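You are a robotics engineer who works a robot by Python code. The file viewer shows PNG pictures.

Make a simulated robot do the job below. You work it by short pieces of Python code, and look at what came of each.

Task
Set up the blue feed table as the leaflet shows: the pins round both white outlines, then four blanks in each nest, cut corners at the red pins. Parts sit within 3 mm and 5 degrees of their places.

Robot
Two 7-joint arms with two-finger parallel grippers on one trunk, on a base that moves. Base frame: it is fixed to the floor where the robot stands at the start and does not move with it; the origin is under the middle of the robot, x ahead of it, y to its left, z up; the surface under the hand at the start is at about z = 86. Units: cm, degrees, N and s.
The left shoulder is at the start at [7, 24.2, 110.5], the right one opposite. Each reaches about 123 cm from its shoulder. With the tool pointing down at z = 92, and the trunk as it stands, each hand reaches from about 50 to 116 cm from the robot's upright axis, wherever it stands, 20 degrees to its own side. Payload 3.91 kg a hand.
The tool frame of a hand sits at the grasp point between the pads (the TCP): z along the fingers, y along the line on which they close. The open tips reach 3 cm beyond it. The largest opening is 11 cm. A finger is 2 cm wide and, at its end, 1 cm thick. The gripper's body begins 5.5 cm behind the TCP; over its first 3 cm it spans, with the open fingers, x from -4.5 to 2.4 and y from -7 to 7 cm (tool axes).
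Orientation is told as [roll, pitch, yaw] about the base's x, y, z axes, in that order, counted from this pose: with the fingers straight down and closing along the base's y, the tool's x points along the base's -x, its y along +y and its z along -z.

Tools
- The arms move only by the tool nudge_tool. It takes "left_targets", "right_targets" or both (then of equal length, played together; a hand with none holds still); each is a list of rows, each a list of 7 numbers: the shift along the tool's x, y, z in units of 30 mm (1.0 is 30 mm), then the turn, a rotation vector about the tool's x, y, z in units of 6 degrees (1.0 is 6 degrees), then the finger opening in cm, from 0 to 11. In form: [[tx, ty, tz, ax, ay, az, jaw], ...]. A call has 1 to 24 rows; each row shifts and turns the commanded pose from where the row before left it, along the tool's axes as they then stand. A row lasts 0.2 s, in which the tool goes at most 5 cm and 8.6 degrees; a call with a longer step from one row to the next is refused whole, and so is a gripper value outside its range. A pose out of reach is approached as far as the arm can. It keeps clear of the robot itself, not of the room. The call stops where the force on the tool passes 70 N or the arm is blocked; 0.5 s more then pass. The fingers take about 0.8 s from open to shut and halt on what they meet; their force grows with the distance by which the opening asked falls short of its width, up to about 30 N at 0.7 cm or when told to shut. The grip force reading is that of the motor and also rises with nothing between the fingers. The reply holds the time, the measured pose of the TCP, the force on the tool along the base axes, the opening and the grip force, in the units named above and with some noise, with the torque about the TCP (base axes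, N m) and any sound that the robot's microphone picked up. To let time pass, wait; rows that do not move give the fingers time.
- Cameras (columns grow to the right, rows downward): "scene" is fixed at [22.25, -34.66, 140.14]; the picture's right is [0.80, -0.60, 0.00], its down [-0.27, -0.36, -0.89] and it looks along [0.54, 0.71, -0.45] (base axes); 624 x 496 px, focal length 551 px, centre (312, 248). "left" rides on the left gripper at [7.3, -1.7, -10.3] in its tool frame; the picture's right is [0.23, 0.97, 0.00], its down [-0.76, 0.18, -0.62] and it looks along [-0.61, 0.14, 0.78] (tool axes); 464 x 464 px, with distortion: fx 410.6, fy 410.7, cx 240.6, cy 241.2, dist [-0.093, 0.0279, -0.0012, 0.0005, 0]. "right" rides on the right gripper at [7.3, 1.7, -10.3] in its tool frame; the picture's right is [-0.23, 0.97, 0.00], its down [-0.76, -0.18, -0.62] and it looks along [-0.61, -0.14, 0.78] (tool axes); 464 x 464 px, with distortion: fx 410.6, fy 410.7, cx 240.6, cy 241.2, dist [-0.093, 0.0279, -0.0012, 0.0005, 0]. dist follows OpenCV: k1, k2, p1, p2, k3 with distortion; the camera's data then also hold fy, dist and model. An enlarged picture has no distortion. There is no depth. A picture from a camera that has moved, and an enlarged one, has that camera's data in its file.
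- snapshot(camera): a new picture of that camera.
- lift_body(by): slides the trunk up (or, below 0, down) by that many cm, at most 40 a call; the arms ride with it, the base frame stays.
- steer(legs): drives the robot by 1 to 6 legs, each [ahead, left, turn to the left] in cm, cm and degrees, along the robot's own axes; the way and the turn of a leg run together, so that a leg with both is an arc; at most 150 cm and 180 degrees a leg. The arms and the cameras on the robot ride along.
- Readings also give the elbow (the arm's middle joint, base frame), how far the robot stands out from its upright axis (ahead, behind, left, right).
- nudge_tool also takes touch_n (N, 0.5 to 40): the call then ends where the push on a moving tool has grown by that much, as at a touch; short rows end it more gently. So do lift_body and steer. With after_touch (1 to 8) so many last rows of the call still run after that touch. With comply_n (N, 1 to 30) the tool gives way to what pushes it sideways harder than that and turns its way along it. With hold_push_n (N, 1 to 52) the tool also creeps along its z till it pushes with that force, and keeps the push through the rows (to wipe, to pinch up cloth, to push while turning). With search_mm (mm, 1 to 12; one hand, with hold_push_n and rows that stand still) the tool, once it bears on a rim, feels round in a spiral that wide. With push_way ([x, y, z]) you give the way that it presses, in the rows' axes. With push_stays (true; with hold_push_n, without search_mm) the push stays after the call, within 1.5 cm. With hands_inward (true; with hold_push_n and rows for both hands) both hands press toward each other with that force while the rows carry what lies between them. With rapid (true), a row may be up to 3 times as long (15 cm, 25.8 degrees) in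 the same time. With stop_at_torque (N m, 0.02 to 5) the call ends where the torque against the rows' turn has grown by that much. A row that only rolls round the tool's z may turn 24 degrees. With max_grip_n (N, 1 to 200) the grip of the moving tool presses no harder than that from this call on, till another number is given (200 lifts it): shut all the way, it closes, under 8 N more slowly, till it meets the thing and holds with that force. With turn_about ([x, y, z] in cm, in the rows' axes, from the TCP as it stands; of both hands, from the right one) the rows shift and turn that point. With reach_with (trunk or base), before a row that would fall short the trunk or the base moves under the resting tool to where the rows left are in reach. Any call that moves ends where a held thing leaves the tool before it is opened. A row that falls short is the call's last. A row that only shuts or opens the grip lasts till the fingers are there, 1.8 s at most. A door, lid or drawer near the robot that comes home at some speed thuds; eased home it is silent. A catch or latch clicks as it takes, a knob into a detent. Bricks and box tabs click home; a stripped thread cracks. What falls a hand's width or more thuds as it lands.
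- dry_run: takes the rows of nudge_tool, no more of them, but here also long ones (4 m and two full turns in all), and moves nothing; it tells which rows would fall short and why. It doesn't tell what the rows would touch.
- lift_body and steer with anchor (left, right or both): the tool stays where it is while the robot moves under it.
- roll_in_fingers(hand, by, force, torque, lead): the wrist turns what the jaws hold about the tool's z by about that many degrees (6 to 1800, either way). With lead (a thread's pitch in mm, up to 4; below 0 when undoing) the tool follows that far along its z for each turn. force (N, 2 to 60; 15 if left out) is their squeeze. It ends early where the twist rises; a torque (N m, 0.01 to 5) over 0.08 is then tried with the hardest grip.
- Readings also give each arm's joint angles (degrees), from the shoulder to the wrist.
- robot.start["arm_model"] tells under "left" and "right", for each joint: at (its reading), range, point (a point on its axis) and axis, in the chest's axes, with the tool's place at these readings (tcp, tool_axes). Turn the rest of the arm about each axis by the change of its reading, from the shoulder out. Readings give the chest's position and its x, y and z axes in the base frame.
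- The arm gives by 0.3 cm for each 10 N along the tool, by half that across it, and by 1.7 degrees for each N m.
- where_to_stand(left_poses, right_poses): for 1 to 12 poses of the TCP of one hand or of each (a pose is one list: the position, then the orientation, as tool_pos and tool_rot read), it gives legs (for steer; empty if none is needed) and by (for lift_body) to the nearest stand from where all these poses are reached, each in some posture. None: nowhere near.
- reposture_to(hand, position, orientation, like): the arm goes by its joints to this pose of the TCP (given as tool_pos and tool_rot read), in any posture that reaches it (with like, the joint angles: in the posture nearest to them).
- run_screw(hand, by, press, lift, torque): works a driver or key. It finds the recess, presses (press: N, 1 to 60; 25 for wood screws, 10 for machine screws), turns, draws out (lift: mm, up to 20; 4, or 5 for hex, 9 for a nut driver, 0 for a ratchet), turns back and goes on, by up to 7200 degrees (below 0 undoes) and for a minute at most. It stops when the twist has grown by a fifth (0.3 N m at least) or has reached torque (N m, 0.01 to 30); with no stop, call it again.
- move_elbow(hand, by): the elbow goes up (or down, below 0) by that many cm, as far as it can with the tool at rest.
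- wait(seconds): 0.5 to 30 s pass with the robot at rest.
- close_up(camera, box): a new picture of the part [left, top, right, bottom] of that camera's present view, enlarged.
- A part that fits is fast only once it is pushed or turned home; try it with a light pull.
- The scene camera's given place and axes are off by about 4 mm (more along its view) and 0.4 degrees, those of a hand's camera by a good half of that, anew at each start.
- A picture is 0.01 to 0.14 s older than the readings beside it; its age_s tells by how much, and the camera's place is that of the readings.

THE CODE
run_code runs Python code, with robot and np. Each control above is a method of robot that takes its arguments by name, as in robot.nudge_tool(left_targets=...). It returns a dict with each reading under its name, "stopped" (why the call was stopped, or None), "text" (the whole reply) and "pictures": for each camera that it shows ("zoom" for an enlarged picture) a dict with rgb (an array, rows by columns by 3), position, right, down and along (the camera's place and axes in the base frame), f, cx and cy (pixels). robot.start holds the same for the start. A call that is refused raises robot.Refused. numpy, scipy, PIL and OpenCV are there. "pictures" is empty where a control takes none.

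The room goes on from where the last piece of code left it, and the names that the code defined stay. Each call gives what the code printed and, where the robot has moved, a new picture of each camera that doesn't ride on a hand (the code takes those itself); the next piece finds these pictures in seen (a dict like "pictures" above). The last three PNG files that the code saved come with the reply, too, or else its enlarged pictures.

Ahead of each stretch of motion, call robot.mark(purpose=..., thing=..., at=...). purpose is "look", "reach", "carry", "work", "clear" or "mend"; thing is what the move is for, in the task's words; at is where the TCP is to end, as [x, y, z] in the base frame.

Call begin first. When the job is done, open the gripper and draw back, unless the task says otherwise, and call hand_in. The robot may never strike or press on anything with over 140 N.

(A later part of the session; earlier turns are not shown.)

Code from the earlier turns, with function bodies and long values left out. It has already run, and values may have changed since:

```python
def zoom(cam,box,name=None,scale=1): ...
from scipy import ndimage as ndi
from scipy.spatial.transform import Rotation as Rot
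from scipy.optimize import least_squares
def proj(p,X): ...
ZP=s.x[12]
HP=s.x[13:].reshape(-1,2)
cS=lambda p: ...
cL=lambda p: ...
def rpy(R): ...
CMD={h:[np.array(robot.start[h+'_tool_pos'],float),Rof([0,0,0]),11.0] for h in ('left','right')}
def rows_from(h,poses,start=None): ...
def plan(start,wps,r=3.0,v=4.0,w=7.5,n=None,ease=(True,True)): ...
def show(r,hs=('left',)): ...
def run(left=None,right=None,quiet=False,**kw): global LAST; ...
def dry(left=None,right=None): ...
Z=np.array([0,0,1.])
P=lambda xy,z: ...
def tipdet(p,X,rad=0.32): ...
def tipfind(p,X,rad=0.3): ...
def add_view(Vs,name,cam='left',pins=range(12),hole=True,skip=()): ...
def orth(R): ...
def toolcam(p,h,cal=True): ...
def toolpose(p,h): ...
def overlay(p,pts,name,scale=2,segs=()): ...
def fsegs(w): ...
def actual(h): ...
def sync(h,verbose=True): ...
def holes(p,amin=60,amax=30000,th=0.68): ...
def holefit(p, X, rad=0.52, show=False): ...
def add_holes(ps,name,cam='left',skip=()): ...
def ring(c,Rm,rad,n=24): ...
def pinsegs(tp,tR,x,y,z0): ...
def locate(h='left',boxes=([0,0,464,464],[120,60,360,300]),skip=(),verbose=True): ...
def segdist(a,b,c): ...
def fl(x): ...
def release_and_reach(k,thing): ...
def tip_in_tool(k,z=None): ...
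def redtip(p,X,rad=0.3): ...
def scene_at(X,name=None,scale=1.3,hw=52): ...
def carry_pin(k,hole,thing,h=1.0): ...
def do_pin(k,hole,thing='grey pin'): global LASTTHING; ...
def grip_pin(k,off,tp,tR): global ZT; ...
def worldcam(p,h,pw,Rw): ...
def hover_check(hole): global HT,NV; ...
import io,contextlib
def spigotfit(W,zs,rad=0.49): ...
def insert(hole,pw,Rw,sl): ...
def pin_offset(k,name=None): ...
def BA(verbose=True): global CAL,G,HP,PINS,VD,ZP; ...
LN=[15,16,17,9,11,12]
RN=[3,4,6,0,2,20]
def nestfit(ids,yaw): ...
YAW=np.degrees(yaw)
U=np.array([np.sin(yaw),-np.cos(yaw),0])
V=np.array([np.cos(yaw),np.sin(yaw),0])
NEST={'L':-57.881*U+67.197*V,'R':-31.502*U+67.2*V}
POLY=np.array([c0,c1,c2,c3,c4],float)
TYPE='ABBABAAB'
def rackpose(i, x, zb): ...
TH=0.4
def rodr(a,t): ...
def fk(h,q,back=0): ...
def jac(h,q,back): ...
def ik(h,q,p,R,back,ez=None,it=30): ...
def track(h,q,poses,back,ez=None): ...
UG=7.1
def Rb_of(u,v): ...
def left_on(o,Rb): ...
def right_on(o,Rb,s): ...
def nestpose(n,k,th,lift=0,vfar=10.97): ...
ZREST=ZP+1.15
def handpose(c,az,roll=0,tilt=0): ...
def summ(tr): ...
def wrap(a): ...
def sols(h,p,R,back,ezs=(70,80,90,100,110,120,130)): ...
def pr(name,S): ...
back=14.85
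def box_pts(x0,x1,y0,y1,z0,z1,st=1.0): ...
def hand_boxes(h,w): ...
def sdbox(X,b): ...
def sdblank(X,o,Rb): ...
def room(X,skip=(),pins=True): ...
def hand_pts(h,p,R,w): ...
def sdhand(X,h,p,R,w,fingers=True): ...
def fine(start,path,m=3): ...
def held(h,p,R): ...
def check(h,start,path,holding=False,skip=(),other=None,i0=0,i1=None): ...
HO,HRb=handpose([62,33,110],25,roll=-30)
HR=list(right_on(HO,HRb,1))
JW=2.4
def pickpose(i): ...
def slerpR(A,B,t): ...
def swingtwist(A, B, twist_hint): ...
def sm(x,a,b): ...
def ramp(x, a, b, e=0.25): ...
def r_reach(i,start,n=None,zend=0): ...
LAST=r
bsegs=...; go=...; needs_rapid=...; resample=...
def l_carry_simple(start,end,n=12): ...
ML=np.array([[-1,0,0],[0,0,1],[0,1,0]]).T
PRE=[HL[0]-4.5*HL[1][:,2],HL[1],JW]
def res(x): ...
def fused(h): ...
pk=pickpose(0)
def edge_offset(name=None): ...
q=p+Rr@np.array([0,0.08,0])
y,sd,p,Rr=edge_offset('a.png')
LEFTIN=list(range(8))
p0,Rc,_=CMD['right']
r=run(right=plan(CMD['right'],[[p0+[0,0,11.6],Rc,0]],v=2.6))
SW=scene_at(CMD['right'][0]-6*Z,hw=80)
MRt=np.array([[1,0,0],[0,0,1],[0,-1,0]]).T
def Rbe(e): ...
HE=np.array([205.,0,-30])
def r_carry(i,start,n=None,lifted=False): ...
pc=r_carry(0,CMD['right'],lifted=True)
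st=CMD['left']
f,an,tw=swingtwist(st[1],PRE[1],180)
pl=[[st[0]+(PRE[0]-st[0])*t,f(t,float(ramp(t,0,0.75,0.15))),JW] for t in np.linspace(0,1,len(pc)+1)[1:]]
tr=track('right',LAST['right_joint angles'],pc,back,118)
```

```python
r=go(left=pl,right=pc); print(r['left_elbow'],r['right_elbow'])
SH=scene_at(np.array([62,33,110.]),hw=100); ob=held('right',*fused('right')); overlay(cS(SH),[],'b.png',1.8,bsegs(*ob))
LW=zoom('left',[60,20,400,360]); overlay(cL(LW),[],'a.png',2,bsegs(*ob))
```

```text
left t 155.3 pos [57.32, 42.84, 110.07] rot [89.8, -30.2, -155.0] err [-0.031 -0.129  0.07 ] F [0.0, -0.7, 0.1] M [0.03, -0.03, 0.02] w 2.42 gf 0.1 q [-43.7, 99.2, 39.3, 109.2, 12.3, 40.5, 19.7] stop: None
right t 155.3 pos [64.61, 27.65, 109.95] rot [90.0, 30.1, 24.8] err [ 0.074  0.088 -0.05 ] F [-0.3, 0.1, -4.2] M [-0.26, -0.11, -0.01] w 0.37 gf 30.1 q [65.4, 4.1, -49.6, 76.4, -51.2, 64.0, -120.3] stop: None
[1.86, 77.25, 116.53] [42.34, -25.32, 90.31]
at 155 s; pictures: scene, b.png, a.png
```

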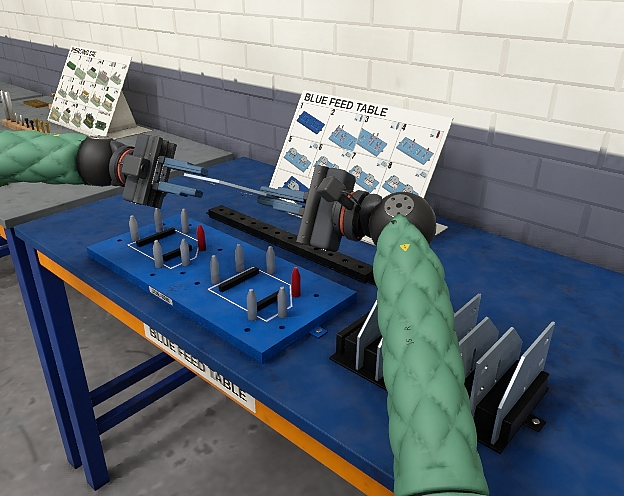

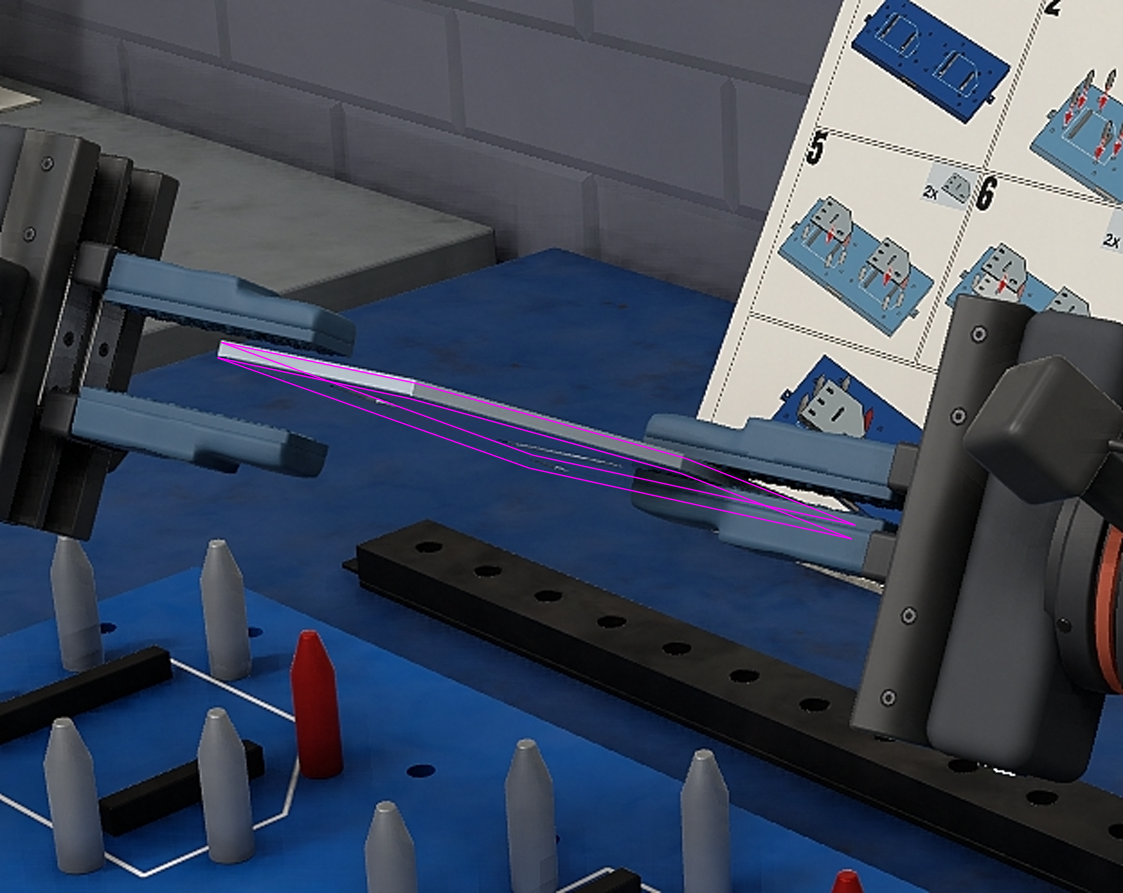

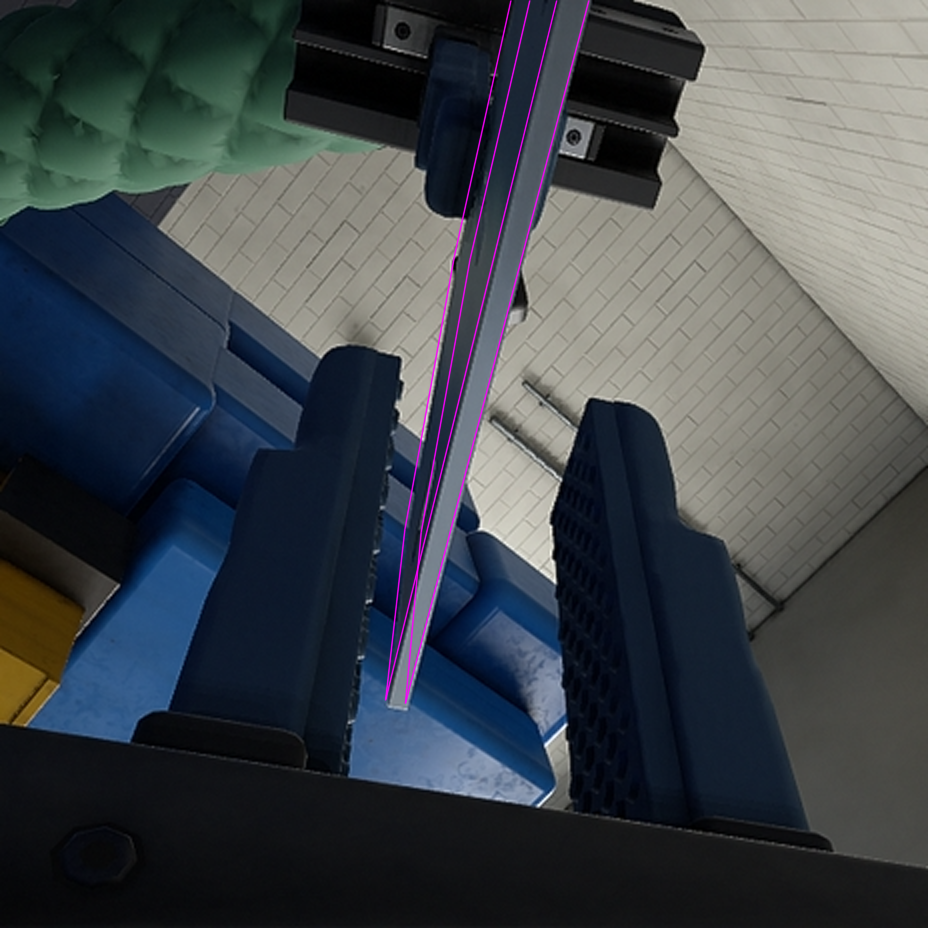

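```python
from scipy.optimize import minimize
def blank_samples(o,Rb,cpos,st=0.4):
    pts=[];dirs=[]; cb=Rb.T@(cpos-o)
    for a,b in zip(POLY,np.roll(POLY,-1,0)):
        d=(b-a)/np.linalg.norm(b-a); nrm=np.array([d[1],-d[0]]); side=(cb[:2]-a)@nrm>0; L=np.linalg.norm(b-a)
        for z in (-TH/2,TH/2):
            if side or (cb[2]-z)*np.sign(z)>0:
                for s_ in np.arange(0.3,L-0.2,st): pts.append([*(a+d*s_),z]); dirs.append([*d,0])
    return np.array(pts),np.array(dirs)
def occluded(X,cpos,hands,pins=True,own=None):
    d=cpos-X; L=np.linalg.norm(d,axis=1); d=d/L[:,None]; ts=np.r_[np.arange(0.05,12,0.2),np.arange(12,30,0.7)]
    Y=X[:,None]+d[:,None]*np.minimum(ts[None],L[:,None]-4)[...,None]; Yf=Y.reshape(-1,3); m=np.full(len(Yf),9.0)
    for h,p,R,w in hands:
        B,F=hand_boxes(h,w); q=(Yf-p)@R
        for b in (B[:4] if h==own else B)+F: m=np.minimum(m,sdbox(q,b))
    if pins:
        H=HP[LN+RN]; rr=np.linalg.norm(Yf[:,None,:2]-H[None],axis=2).min(1); z=Yf[:,2]-ZP
        m=np.minimum(m,np.where(z>5.6,9,rr-np.interp(z,[3.9,5.5],[0.8,0.3])+0.08))
    return m.reshape(len(X),-1).min(1)<0.15
def move_b(o,Rb,x):
    c=np.array([UG,5.5,0]); R2=Rb@Rot.from_rotvec(np.radians(x[3:])).as_matrix(); return o+Rb@(c+x[:3])-R2@c,R2
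def fit_blank(o,Rb,views,hands,sig=(.25,.25,.12,1.0,1.0,1.2),verbose=True,extra=None):
    sig=np.array(sig); D=[]
    for p,own in views:
        Xb,Db=blank_samples(o,Rb,p['position']); X=o+Xb@Rb.T; ok=((X-p['position'])@p['along']>2)&~occluded(X,p['position'],hands,own=own)
        uv=proj(p,X); H,W=p['rgb'].shape[:2]; ok&=(uv[:,0]>6)&(uv[:,0]<W-6)&(uv[:,1]>6)&(uv[:,1]<H-6)
        if extra: ok&=extra(Xb)
        if ok.sum()<3: continue
        Xb,Db,X,uv=Xb[ok],Db[ok],X[ok],uv[ok]; t=proj(p,X+Db@Rb.T*0.1)-uv; t/=np.linalg.norm(t,axis=1)[:,None]; nn=np.c_[-t[:,1],t[:,0]]
        ss=np.arange(-30,30.01,0.5); im=p['rgb'].astype(np.float32); prof=0
        for k in (-2,0,2):
            q=uv[:,None]+nn[:,None]*ss[None,:,None]+t[:,None]*k-.5
            prof=prof+np.stack([ndi.map_coordinates(im[...,c],[q[...,1],q[...,0]],order=1,mode='nearest') for c in range(3)],-1)/3
        g=np.linalg.norm(np.gradient(ndi.gaussian_filter1d(prof,1.2,axis=1),axis=1),axis=2)
        J=np.stack([((proj(p,(lambda a:a[0]+Xb@a[1].T)(move_b(o,Rb,np.eye(6)[k]*0.02)))-uv)*nn).sum(1)/0.02 for k in range(6)],1)
        D.append((g,J,p['f']/((X-p['position'])@p['along'])))
    g=np.vstack([d[0] for d in D]); J=np.vstack([d[1] for d in D]); ppc=np.concatenate([d[2] for d in D]); N=len(g); ii=np.arange(N)
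    M=np.minimum(g,6.0)/6
    def score(Xs,M):
        s_=np.clip((Xs@J.T+30)*2,0,119.99); k=s_.astype(int); f=s_-k
        return (M[ii,k]*(1-f)+M[ii,k+1]*f).sum(-1)-1.0*((Xs/sig)**2).sum(-1)
    rng=np.random.default_rng(0); Xs=rng.normal(size=(6000,6))*sig*0.8
    for smo,sc in ((5,0.35),(3,0.15),(1.5,0.06),(1,0.03)):
        Ms=ndi.gaussian_filter1d(M,smo,axis=1); Ms=Ms*(1+smo/4); sco=score(Xs,Ms); top=Xs[np.argsort(-sco)[:60]]
        Xs=np.vstack([top,np.repeat(top,60,0)+rng.normal(size=(3600,6))*sig*sc])
    x=top[0]
    for it in range(3):
        s0=J@x; k0=np.clip(np.round((s0+30)*2).astype(int),6,114); win=k0[:,None]+np.arange(-4,5); k=win[ii,g[ii[:,None],win].argmax(1)]
        a,b,c=g[ii,k-1],g[ii,k],g[ii,k+1]; good=(b>1.5)&(b>=a)&(b>=c); sm_=(k+0.5*(a-c)/np.minimum(a-2*b+c,-1e-6))/2-30
        sd=np.hypot(0.7,0.03*ppc)
        sol=least_squares(lambda x:np.r_[((J@x-sm_)/sd)[good],x/sig],x,loss='soft_l1'); x=sol.x
    if verbose: print('blank fit',x,'inliers',good.sum(),'/',N,'px rms',np.std((J@x-sm_)[good]).round(2),'sd',np.sqrt(np.diag(np.linalg.inv(sol.jac.T@sol.jac))))
    return (*move_b(o,Rb,x),good.mean())
pr_,Rr_=fused('right'); pl_,Rl_=fused('left')
hands=[('right',pr_,Rr_,0.4),('left',pl_,Rl_,2.4)]
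o,Rb,q_=fit_blank(*ob,[(cS(SH),None),(worldcam(LW,'left',pl_,Rl_),'left')],hands)
overlay(cS(SH),[],'b.png',1.8,bsegs(o,Rb)); overlay(worldcam(LW,'left',pl_,Rl_),[],'a.png',2,bsegs(o,Rb))
g_=left_on(o,Rb); print(Rl_.T@(g_[0]-pl_),np.degrees(Rot.from_matrix(Rl_.T@g_[1]).as_rotvec()))
```

```text
blank fit [ 0.018 -0.02   0.075  0.167 -0.073  0.165] inliers 189 / 214 px rms 0.46 sd [0.077 0.051 0.005 0.054 0.052 0.586]
[0.263 0.055 4.363] [-0.212 -0.038  0.156]
at 155 s; pictures: b.png, a.png
```

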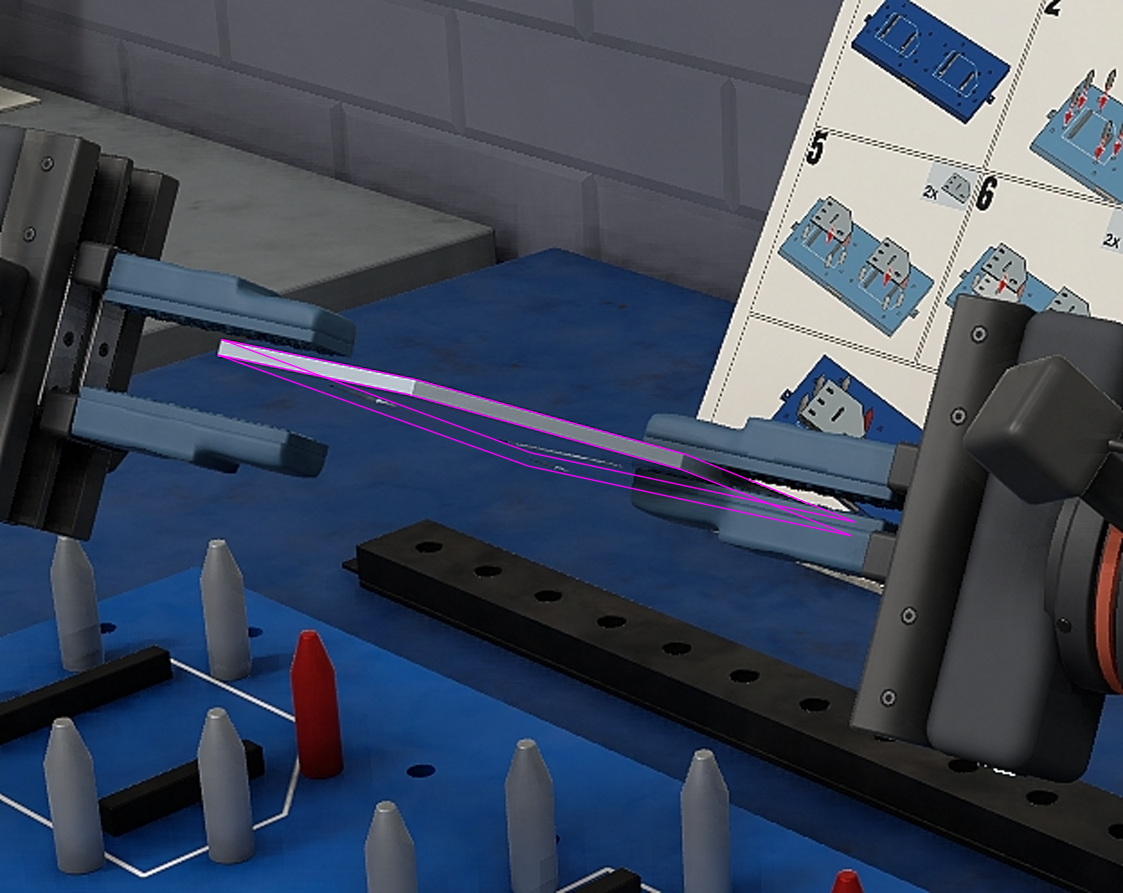

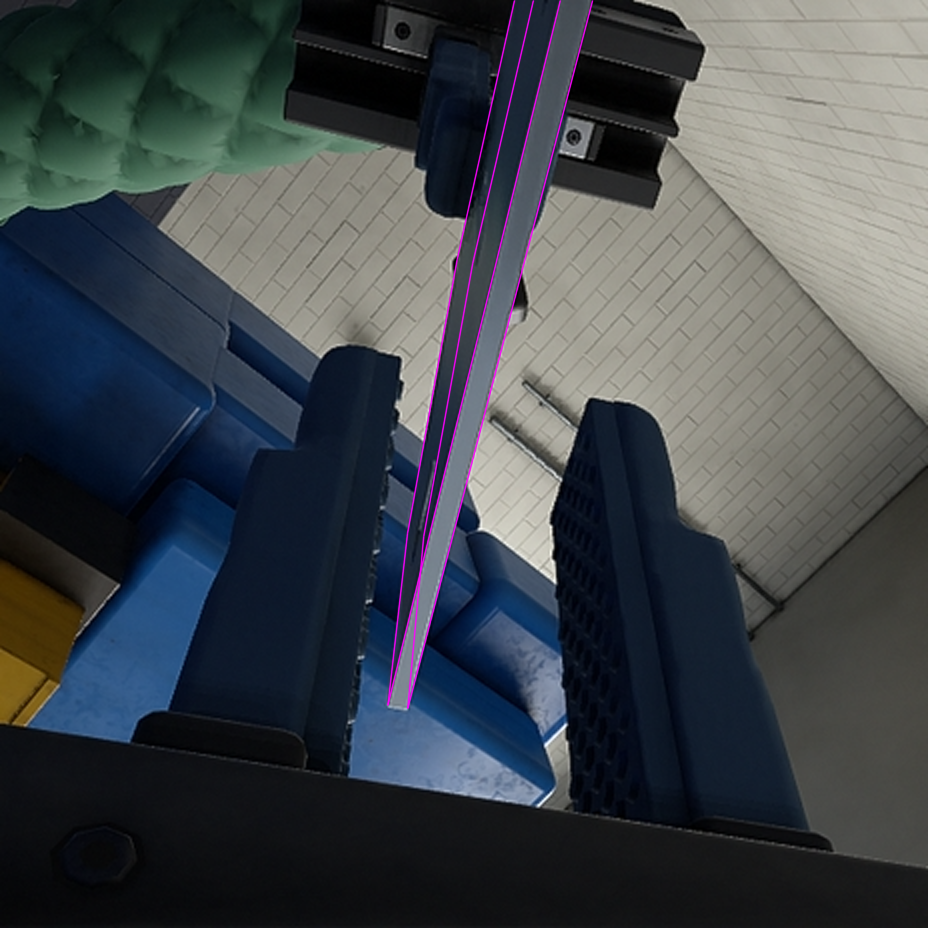

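```python
robot.mark(purpose='reach',thing='blank',at=fl(g_[0]))
CMD['left']=[pl_,Rl_,JW]
gp=[g_[0],slerpR(Rl_,g_[1],0.7)]
r=run(left=plan(CMD['left'],[[*gp,1.8]],v=2.2)+[[*gp,1.8],[*gp,0.0]]); show(r,('right',))
```

```text
left t 157.2 pos [59.35, 39.13, 109.81] rot [90.1, -30.0, -155.3] err [ 0.027  0.11  -0.174] F [0.0, -0.2, -0.4] M [0.0, 0.02, 0.05] w 0.38 gf 29.6 q [-47.7, 103.8, 41.4, 109.4, 19.4, 37.7, 13.2] stop: None
right t 157.2 pos [64.61, 27.62, 109.95] rot [90.0, 30.1, 24.8] err [ 0.074  0.058 -0.05 ] F [-0.4, -0.9, -4.2] M [-0.28, -0.12, -0.01] w 0.37 gf 29.9 q [65.5, 4.1, -49.7, 76.4, -51.2, 64.0, -120.3] stop: None
at 157 s; pictures: scene
```

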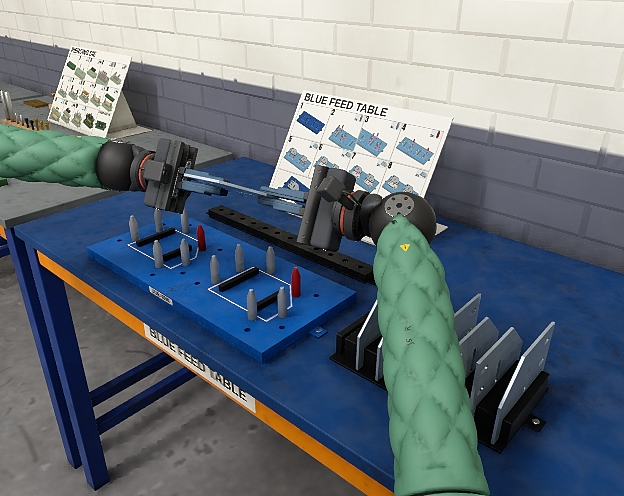

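```python
TILT=10.0
def hoverlift(k): return (ZP+5.5+0.7)-(ZREST+TH*k-(0.17 if k==0 else 0))
def l_carry(nest,k,start,n=None):
    p0,A,_=start; p1,B=left_on(*nestpose(nest,k,TILT,lift=hoverlift(k))); e1=np.array([YAW+270,-TILT,0]); dR=Rbe(HE)@ML
    def fun(t):
        xy=p0+(p1-p0)*ramp(t,0.1,0.92)-A[:,2]*2.5*sm(t,0,0.2)*(1-sm(t,0.25,0.8))
        z=p0[2]+(p1[2]-p0[2])*ramp(t,0.3,1,0.3)
        R=Rbe(HE+(e1-HE)*np.array([ramp(t,0.14,0.92),ramp(t,0.4,0.95),ramp(t,0.14,0.65)]))@ML
        return [P(xy,z),R@slerpR(dR.T@A,np.eye(3),sm(t,0.15,0.6)),0]
    return resample(fun,w=7.0,n=n)
def r_return(i,start,n=None):
    p0,A,j0=start; p1,B=pickpose(i); f,an,tw=swingtwist(A,B,170 if TYPE[i]=='A' else 0)
    ta=0.1 if TYPE[i]=='A' else 0.16
    def fun(t):
        a=p0+A[:,2]*-3.5*ramp(t,0,ta+0.08,0.4); e=p0-3.5*A[:,2]
        xy=a+(p1-e)*ramp(t,ta,0.8); z=p0[2]+(p1[2]-p0[2])*ramp(t,0.6,1); R=f(ramp(t,ta,0.72),ramp(t,ta,0.82,0.12))
        return [P(xy,z),R,JW]
    return resample(fun,v=lambda a:2.2 if a[0][2]<101.5 else 4.0,n=n)
def both(fa,fb):
    a=fa(None); b=fb(None); n=max(len(a),len(b))
    if len(a)<n: a=fa(min(n,len(a)+4))
    if len(b)<n: b=fb(min(n,len(b)+4))
    return a+[a[-1]]*(n-len(a)),b+[b[-1]]*(n-len(b))
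sr=[CMD['right'][0],CMD['right'][1],JW]
for nest,i in (('R',2),('R',3),('L',6),('L',1)):
    LEFTIN=list(range(i,8))
    pl,prr=both(lambda n:l_carry(nest,0,CMD['left'],n),lambda n:r_return(i,sr,n))
    check('left',CMD['left'],pl,True,other=(sr,prr),i0=3); check('right',sr,prr,skip=(i,))
    print(dry(left=pl,right=prr),needs_rapid(left=pl,right=prr))
print(np.array([np.r_[x[0],rpy(x[1])] for x in prr]))
print(np.array([np.r_[x[0],rpy(x[1])] for x in pl]))
```

```text
left 18 rows {'hand-plate': (4.1, 17.7), 'hand-pins': (4.4, 17.7), 'blank-pins': (1.0, 17.7), 'blank-otherhand': (4.5, 3.0)}
right 18 rows {'hand-div': (4.9, 17.7), 'hand-blanks': (0.7, 17.3)}
left hand would fall short: row 15, 16, 17 (row 15: joint 2, 5 at its end (1 is at the shoulder); short by 0.4 cm and 2.0 degrees; another posture of the arm reaches the last pose; with reach_with the robot looks for a place from which the rows are in reach) False
left 24 rows {'hand-plate': (4.1, 19.7), 'hand-pins': (4.4, 23.7), 'blank-pins': (1.0, 19.7), 'blank-otherhand': (4.2, 3.0)}
right 24 rows {'hand-div': (4.9, 23.7), 'hand-blanks': (0.7, 23.3)}
left hand would fall short: row 17, 18, 19, 20, 21, 22, 23, 24 (row 17: joint 2, 5 at its end (1 is at the shoulder); short by 0.6 cm and 3.0 degrees; another posture of the arm reaches the last pose; with reach_with the robot looks for a place from which the rows are in reach) True
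left 24 rows {'hand-plate': (4.1, 19.7), 'hand-pins': (4.4, 23.7), 'blank-pins': (1.0, 19.7)}
right 24 rows {'hand-div': (4.9, 23.7), 'hand-blanks': (0.7, 23.7)}
every row is in reach True
left 18 rows {'hand-plate': (4.1, 17.7), 'hand-pins': (4.4, 17.7), 'blank-pins': (1.0, 17.7)}
right 18 rows {'hand-div': (4.9, 17.7), 'hand-blanks': (0.7, 17.7)}
every row is in reach False
[[ 65.029  26.505 110.     90.     30.     25.   ]
 [ 66.071  24.411 110.     88.282  29.643  24.15 ]
 [ 66.775  23.622 110.     79.714  27.664  20.184]
 [ 67.422  22.968 110.     71.294  25.706  16.645]
 [ 68.149  22.233 110.     63.12   23.446  13.598]
 [ 68.885  21.489 110.     55.208  20.883  11.09 ]
 [ 69.621  20.745 110.     47.528  18.106   9.119]
 [ 70.356  20.002 110.     40.035  15.198   7.67 ]
 [ 71.092  19.258 110.     32.679  12.236   6.716]
 [ 71.828  18.514 110.     25.406   9.291   6.227]
 [ 72.564  17.77  110.     18.169   6.426   6.169]
 [ 73.321  17.005 110.     10.928   3.697   6.535]
 [ 74.367  15.947 109.522   3.715   1.161   7.665]
 [ 75.586  14.715 106.448   0.      0.     10.141]
 [ 75.831  14.468 102.593   0.      0.     11.33 ]
 [ 75.831  14.468  99.94    0.      0.     11.33 ]
 [ 75.831  14.468  98.549   0.      0.     11.33 ]
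 [ 75.831  14.468  97.908   0.      0.     11.33 ]]
[[  58.907   39.916  109.984   89.966  -30.192 -155.074]
 [  58.168   41.919  109.984   89.966  -29.584 -154.414]
 [  57.832   43.725  109.984   89.966  -25.674 -150.177]
 [  57.574   45.265  109.981   89.967  -22.036 -145.714]
 [  57.356   46.665  109.847   89.971  -18.94  -140.854]
 [  57.165   47.971  109.531   89.975  -15.957 -135.923]
 [  56.989   49.244  109.033   89.938  -12.974 -130.982]
 [  56.825   50.494  108.352   89.67    -9.992 -126.005]
 [  56.667   51.729  107.487   89.153   -7.011 -121.023]
 [  56.512   52.964  106.473   88.382   -4.068 -116.054]
 [  56.346   54.275  105.388   87.414   -1.714 -110.841]
 [  56.164   55.679  104.239   86.383   -0.315 -105.338]
 [  55.964   57.139  103.066   85.329    0.     -99.685]
 [  55.745   58.641  101.894   84.276    0.     -94.018]
 [  55.512   60.14   100.681   83.186    0.     -88.358]
 [  55.254   61.661   99.104   81.747    0.     -82.779]
 [  55.075   62.653   97.722   80.458    0.     -79.262]
 [  55.045   62.82    96.765   80.       0.     -78.67 ]]
at 157 s; pictures: scene
```

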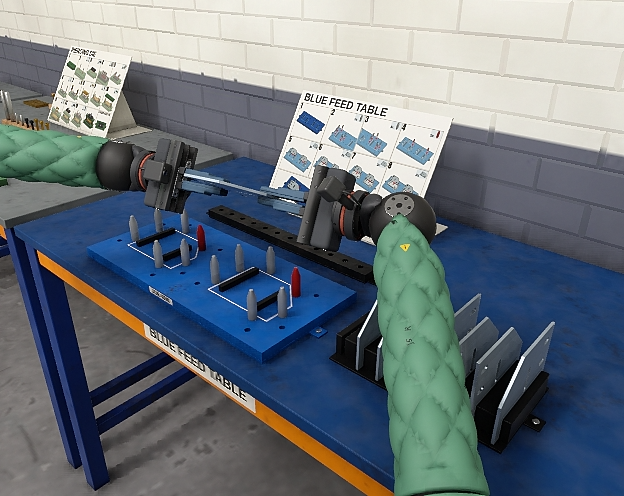

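```python
def l_carry(nest,k,start,n=None,dip=0,w=7.0):
    p0,A,_=start; p1,B=left_on(*nestpose(nest,k,TILT,lift=hoverlift(k))); e1=np.array([YAW+270,-TILT,0]); dR=Rbe(HE)@ML
    def fun(t):
        xy=p0+(p1-p0)*ramp(t,0.1,0.92)-A[:,2]*2.5*sm(t,0,0.2)*(1-sm(t,0.25,0.8))
        z=p0[2]+(p1[2]-p0[2])*ramp(t,0.3,1,0.3)
        e=HE+(e1-HE)*np.array([ramp(t,0.14,0.92),ramp(t,0.14,0.95),ramp(t,0.14,0.65)]); e[1]-=dip*sm(t,0.14,0.45)*(1-sm(t,0.5,0.92))
        return [P(xy,z),Rbe(e)@ML@slerpR(dR.T@A,np.eye(3),sm(t,0.15,0.6)),0]
    return resample(fun,w=w,n=n)
def probe(pl,deg=25): return [[pl[-1][0],rodr(U,np.radians(-deg))@pl[-1][1],0]]
for nest in 'LR':
    for dip in (-10,-5,0,5,10,15,20,25):
        pl=l_carry(nest,0,CMD['left'],dip=dip); print(nest,dip,len(pl),dry(left=pl+probe(pl))[:150])
```

```text
L -10 16 every row is in reach
L -5 16 every row is in reach
L 0 15 every row is in reach
L 5 15 every row is in reach
L 10 15 every row is in reach
L 15 16 every row is in reach
L 20 16 every row is in reach
L 25 17 every row is in reach
R -10 16 left hand would fall short: row 14, 15, 16, 17 (row 14: joint 2, 5 at its end (1 is at the shoulder); short by 1.4 cm and 7.0 degrees; another posture
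R -5 16 left hand would fall short: row 14, 15, 16, 17 (row 14: joint 2, 5 at its end (1 is at the shoulder); short by 1.6 cm and 7.0 degrees; another posture
R 0 15 every row is in reach
R 5 15 every row is in reach
R 10 15 every row is in reach
R 15 16 every row is in reach
R 20 16 every row is in reach
R 25 16 every row is in reach
at 157 s; pictures: scene
```

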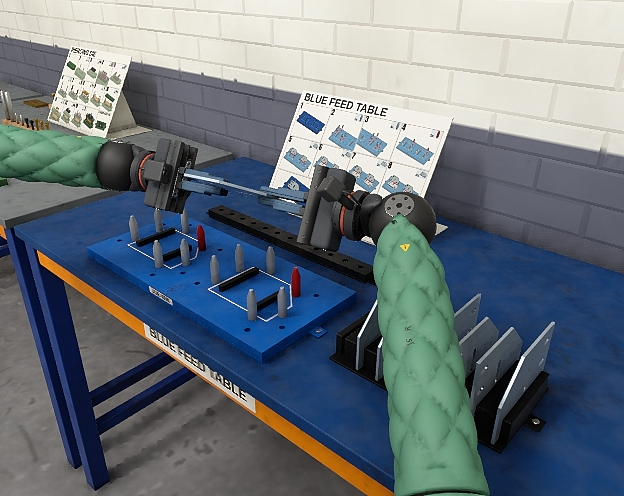

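```python
robot.mark(purpose='clear',thing='blank',at=fl(CMD['right'][0]))
r=run(right=[[CMD['right'][0],CMD['right'][1],JW]]); show(r)
LEFTIN=list(range(1,8))
pl,prr=both(lambda n:l_carry('L',0,CMD['left'],n,dip=8),lambda n:r_return(1,CMD['right'],n))
check('left',CMD['left'],pl,True,other=(CMD['right'],prr),i0=2)
d=dry(left=pl,right=prr); print(d)
if d.startswith('every') and LAST['left_grip_width']>0.3:
    robot.mark(purpose='carry',thing='blank',at=fl(left_on(*nestpose('L',0,TILT))[0]))
    r=go(left=pl,right=prr); print(r['left_elbow'],r['right_elbow'])
    SN=scene_at(NEST['L']+7.5*U+4*V+93*Z,hw=60); LW=zoom('left',[0,0,464,464]); pl_,Rl_=fused('left'); ob=held('left',pl_,Rl_)
    overlay(cS(SN),[],'b.png',1.8,bsegs(*ob)); overlay(cL(LW),[],'a.png',2,bsegs(*ob))
```

```text
right t 158.0 pos [64.61, 27.51, 109.97] rot [90.0, 30.1, 24.8] err [ 0.074 -0.052 -0.03 ] F [0.2, -0.5, -0.2] M [0.01, 0.0, -0.01] w 2.37 gf 0.1 q [65.5, 4.1, -49.7, 76.4, -51.2, 64.1, -120.2] stop: None
left t 158.0 pos [59.32, 39.16, 109.72] rot [89.6, -29.8, -154.8] err [-0.003  0.14  -0.264] F [0.4, -0.6, 0.0] M [0.21, 0.1, -0.01] w 0.38 gf 30.2 q [-47.3, 103.9, 41.0, 109.4, 18.8, 37.6, 13.7] stop: None
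left 18 rows {'hand-plate': (4.1, 17.7), 'hand-pins': (4.4, 17.7), 'blank-pins': (1.0, 17.7), 'blank-otherhand': (4.9, 2.0)}
every row is in reach
left t 162.7 pos [55.11, 62.98, 96.66] rot [79.5, -0.2, -78.7] err [ 0.065  0.16  -0.105] F [-0.3, -0.1, 0.6] M [-0.03, 0.28, 0.02] w 0.38 gf 29.9 q [-9.2, 57.0, 20.6, 122.5, -158.6, 44.7, 130.2] stop: None
right t 162.7 pos [75.81, 14.65, 97.83] rot [0.3, 0.4, 11.1] err [-0.021  0.182 -0.078] F [-0.6, -0.4, -0.3] M [0.04, 0.02, 0.02] w 2.37 gf 0.1 q [92.9, 6.7, -86.3, 65.6, -88.9, 94.4, -132.0] stop: None
[-8.94, 70.37, 81.83] [46.14, -27.01, 113.67]
at 163 s; pictures: scene, b.png, a.png
```

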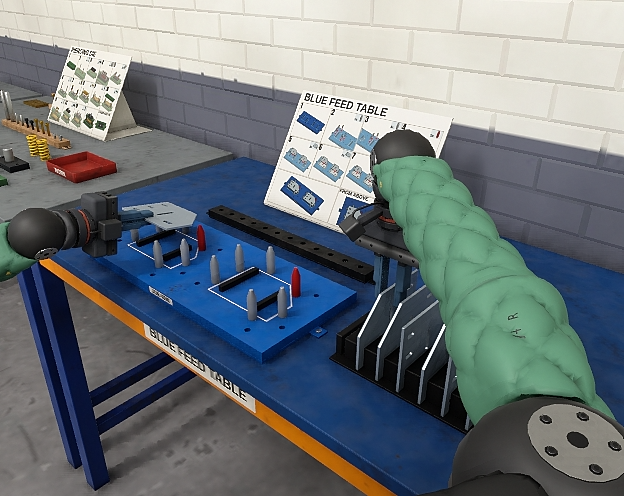

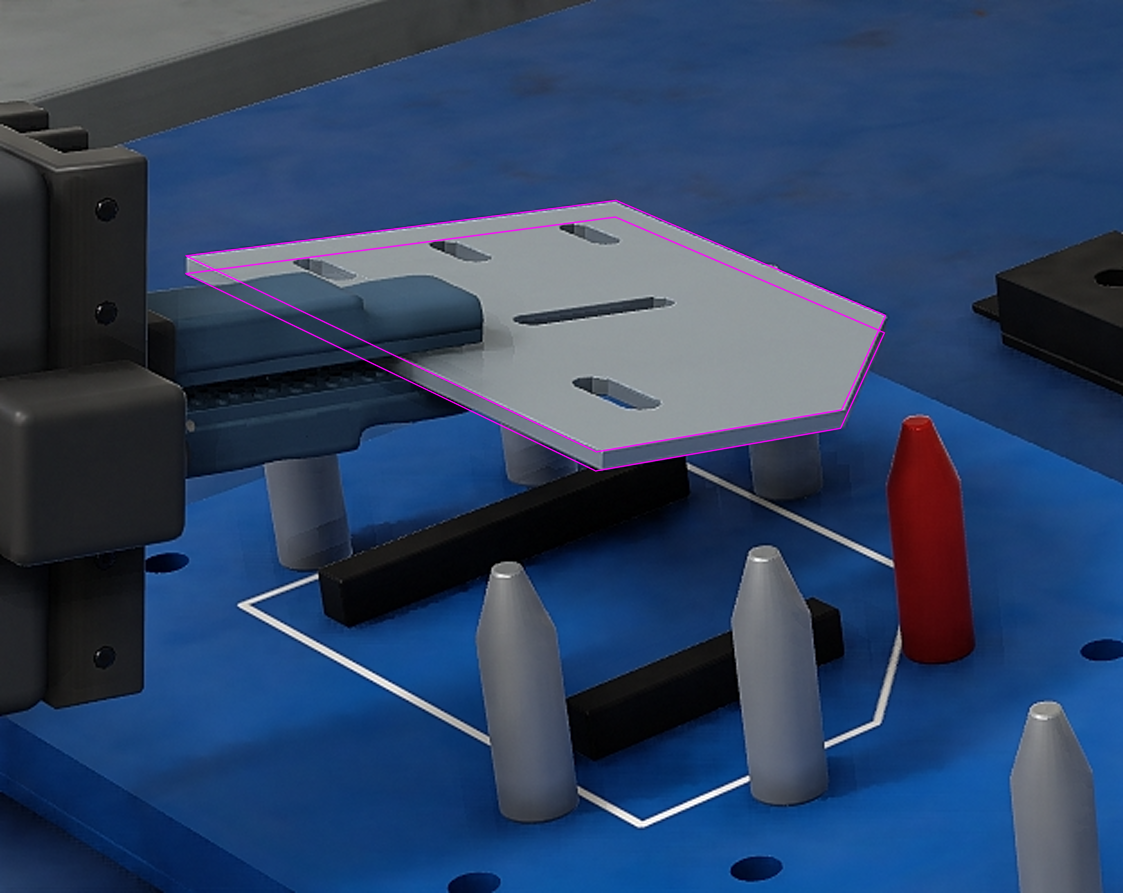

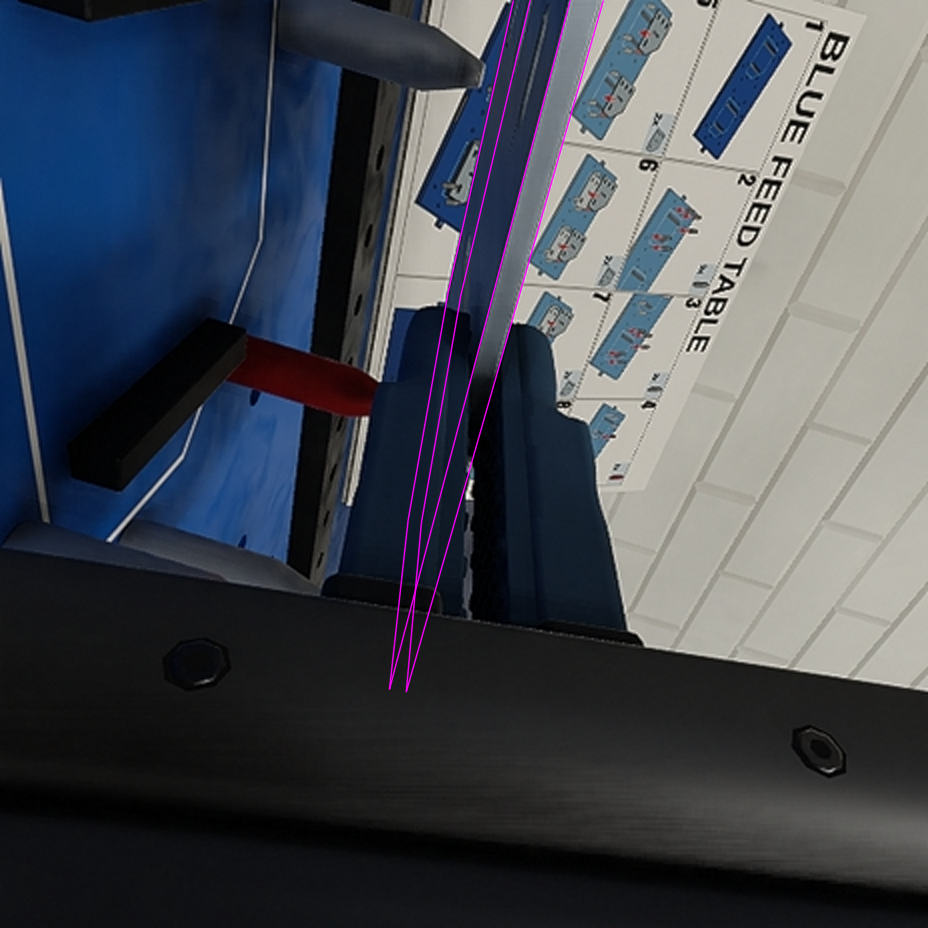

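```python
def nest_err(nest,o,Rb,k=0):
    ot,Rt=nestpose(nest,k,TILT); c=np.array([7.5,5.5,0]); d=(o+Rb@c)-(ot+Rt@c)
    return np.r_[d@U,d@V,d[2]],np.degrees(Rot.from_matrix(Rb@Rt.T).as_rotvec())@np.array([U,V,Z]).T
def measure_held(nest,k,name='b.png'):
    pl_,Rl_=fused('left'); ob=held('left',pl_,Rl_)
    c=ob[0]+ob[1]@np.array([7.5,5.5,0]); S1=scene_at(c,hw=52 if nest=='L' else 62)
    o,Rb,q=fit_blank(*ob,[(cS(S1),None)],[('left',pl_,Rl_,0.4)],sig=(.25,.25,.07,.4,.4,1.2))
    overlay(cS(S1),[],name,1.6,bsegs(o,Rb)); print('off nest (u,v,z),(rot)',*nest_err(nest,o,Rb,k))
    return o,Rb,pl_,Rl_,q
o,Rb,pl_,Rl_,q=measure_held('L',0)
def descent(nest,k,o,Rb,pl_,Rl_,extra=0.0):
    Mr=Rb.T@Rl_; Mp=Rb.T@(pl_-o); out=[]; ot,Rt=nestpose(nest,k,TILT)
    h0=(o+Rb@[7.5,11,0])[2]-(ot+Rt@[7.5,11,0])[2]
    hs=[h0-0.4,h0-1.0]+list(np.linspace(h0-1.0,0.5,6)[1:])+[0.2,-extra]
    for i,h in enumerate(hs):
        ot,Rt=nestpose(nest,k,TILT,lift=h); p=ot+Rt@Mp; R=Rt@Mr
        if i==0: p=P(pl_+(p-pl_)*0.7,p[2]); R=slerpR(Rl_,R,0.7)
        out.append([p,R,0])
    return out
CMD['left']=[pl_,Rl_,0]; pd=descent('L',0,o,Rb,pl_,Rl_); print(np.array([x[0] for x in pd]))
print(dry(left=pd)); check('left',CMD['left'],pd,True)
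```

```text
blank fit [ 0.007  0.034 -0.011 -0.166 -0.032  0.335] inliers 150 / 150 px rms 0.44 sd [0.111 0.086 0.043 0.063 0.05  0.122]
off nest (u,v,z),(rot) [-0.179  0.049  5.035] [-0.588 -0.193  0.348]
[[55.011 62.903 96.122]
 [55.002 62.857 95.522]
 [55.002 62.857 94.826]
 [55.002 62.857 94.13 ]
 [55.002 62.857 93.434]
 [55.002 62.857 92.738]
 [55.002 62.857 92.042]
 [55.002 62.857 91.742]
 [55.002 62.857 91.542]]
every row is in reach
left 9 rows {'hand-table': (1.1, 8.7), 'hand-plate': (0.8, 7.3), 'hand-pins': (3.8, 8.7), 'blank-table': (3.3, 8.7), 'blank-plate': (1.0, 8.7), 'blank-pins': (0.1, 8.7)}
at 163 s; pictures: scene, b.png
```

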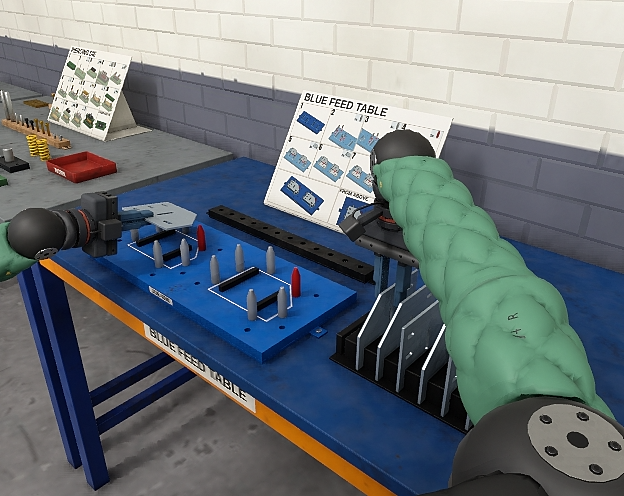

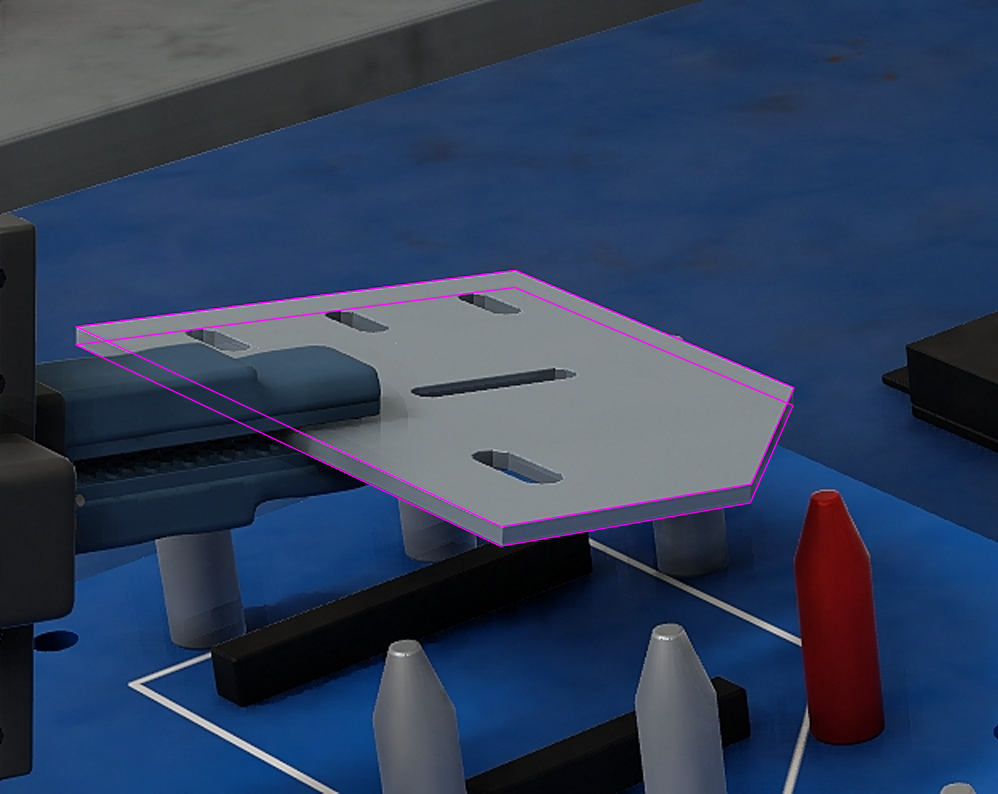

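```python
with contextlib.redirect_stdout(io.StringIO()):
    r=run(left=pd,touch_n=5,quiet=True)
show(r); print(r['left_elbow'])
p2,R2=fused('left'); Mr=Rb.T@Rl_; Mp=Rb.T@(pl_-o); Rb2=R2@Mr.T; o2=p2-Rb2@Mp
S1=scene_at(NEST['L']+7.5*U+3*V+91*Z,hw=58)
o2,Rb2,q=fit_blank(o2,Rb2,[(cS(S1),None)],[('left',p2,R2,0.4)],sig=(.12,.12,.07,.4,.4,.6)); print(*nest_err('L',o2,Rb2))
overlay(cS(S1),[],'b.png',1.8,bsegs(o2,Rb2)); zoom('left',[0,0,464,464],'a.png',2)
```

```text
left t 165.4 pos [55.06, 62.84, 91.47] rot [80.2, 0.0, -78.6] err [ 0.058 -0.017 -0.072] F [0.6, -0.5, 0.5] M [0.01, 0.24, 0.0] w 0.38 gf 30.2 q [-6.1, 44.8, 21.0, 121.2, -158.1, 43.9, 116.6] stop: None
[-8.35, 63.27, 72.57]
blank fit [-0.096 -0.05   0.08  -0.061 -0.015  0.104] inliers 108 / 110 px rms 0.27 sd [0.1   0.077 0.045 0.073 0.055 0.122]
[-0.075  0.04   0.064] [-0.009  0.128  0.455]
at 165 s; pictures: scene, b.png, a.png
```

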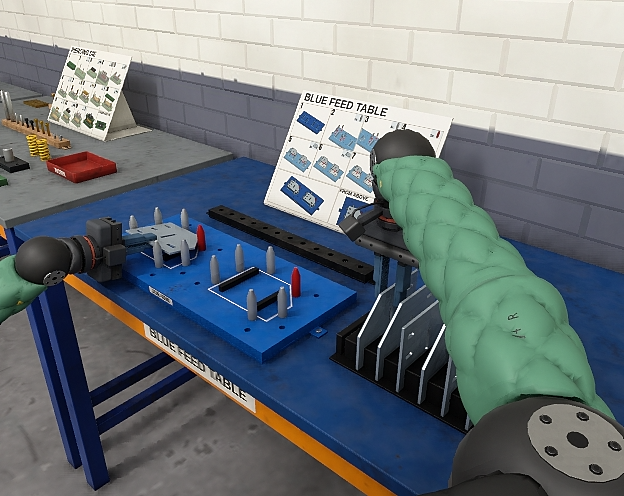

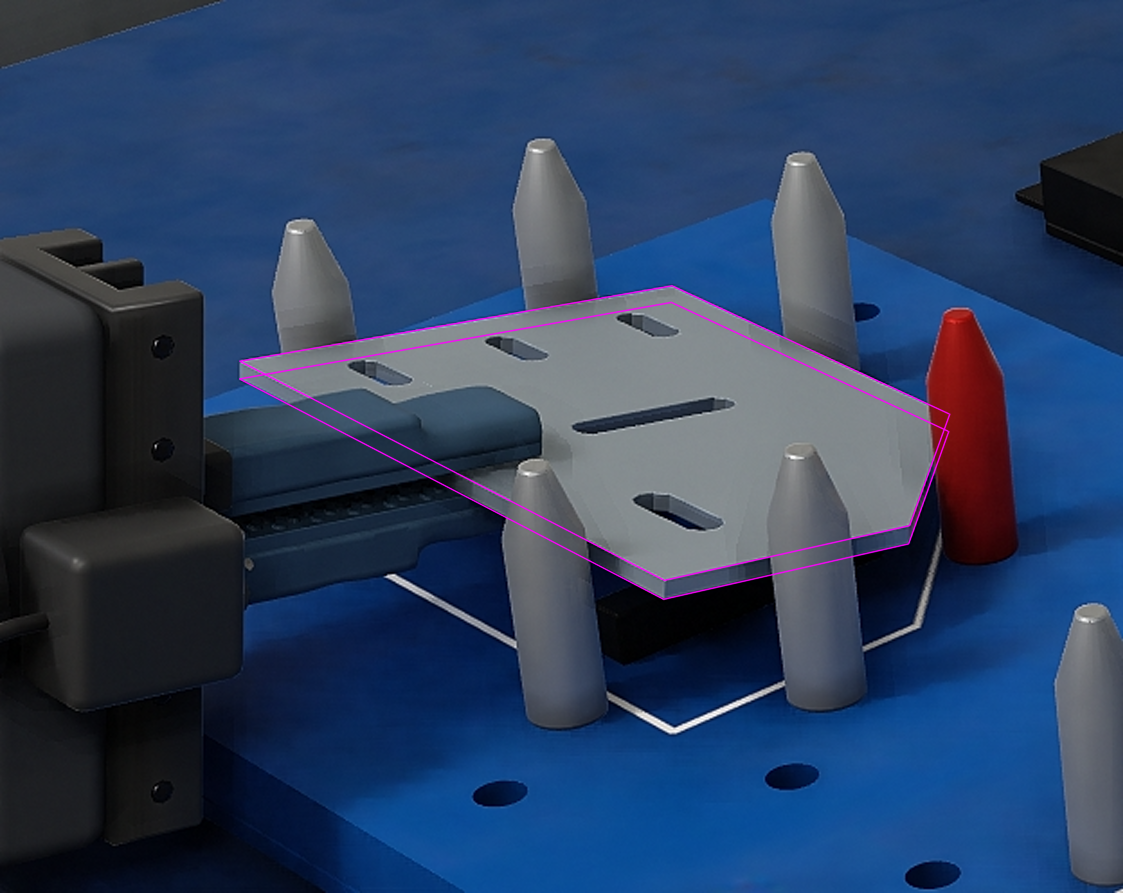

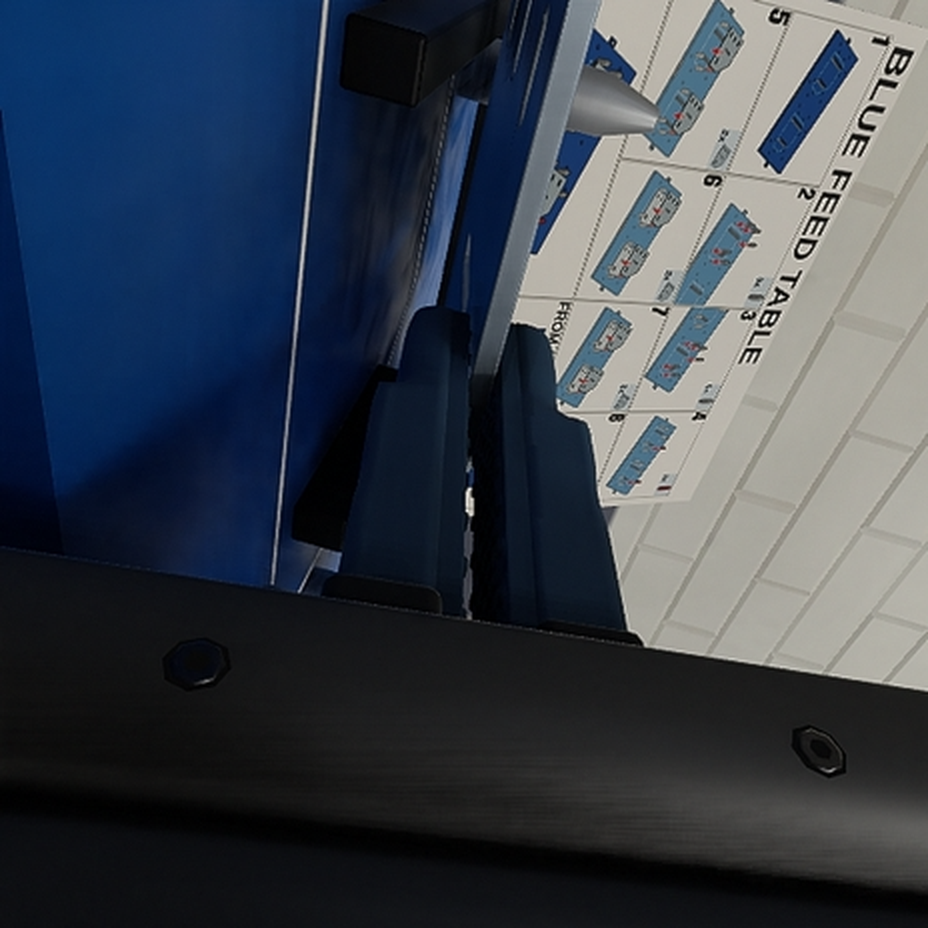

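```python
p0,Rc,_=CMD['left']
r=run(left=[[p0,Rc,w] for w in (0.7,1.4,2.1,2.8)]); print(r['text'][-200:])
def flatpose(nest,k): return NEST[nest]*[1,1,0]+Z*(ZREST+TH*k+TH/2),Rb_of(U,V)
def flat_err(nest,k,o,Rb):
    ot,Rt=flatpose(nest,k); c=np.array([7.5,5.5,0]); d=(o+Rb@c)-(ot+Rt@c)
    return np.r_[d@U,d@V,d[2]],np.degrees(Rot.from_matrix(Rb@Rt.T).as_rotvec())@np.array([U,V,Z]).T
S1=scene_at(NEST['L']+7.5*U+3*V+91*Z,hw=58); p2,R2=fused('left')
o2,Rb2,q=fit_blank(*nestpose('L',0,2.5),[(cS(S1),None)],[('left',p2,R2,2.8)],sig=(.15,.15,.12,1,1,1)); print(*flat_err('L',0,o2,Rb2))
overlay(cS(S1),[],'b.png',1.8,bsegs(o2,Rb2)); zoom('left',[0,0,464,464],'a.png',2)
```

```text
left t 167.2 pos [55.04, 62.78, 91.61] rot [80.8, 0.0, -79.0] err [ 0.038 -0.077  0.068] F [-1.2, 0.1, -2.4] M [0.01, 0.01, -0.01] w 2.85 gf 1.2 q [-6.2, 44.7, 21.1, 121.0, -157.9, 43.0, 116.4] stop: None
robot x, y, heading: [-14.97, -0.2, 0.1]
stands out: [96.6, 27.0, 72.4, 34.8]
chest position: [-13.84, 0.47, 110.4]
chest axes: [[1.0, -0.0003, -0.0087], [0.0003, 1.0, -0.0043], [0.0087, 0.0043, 1.0]]
blank fit [-0.007  0.074  0.068 -1.441  1.135 -0.086] inliers 104 / 107 px rms 0.29 sd [0.105 0.073 0.059 0.099 0.074 0.107]
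[-0.007  0.043  0.253] [-3.941  1.133 -0.111]
at 167 s; pictures: scene, b.png, a.png
```

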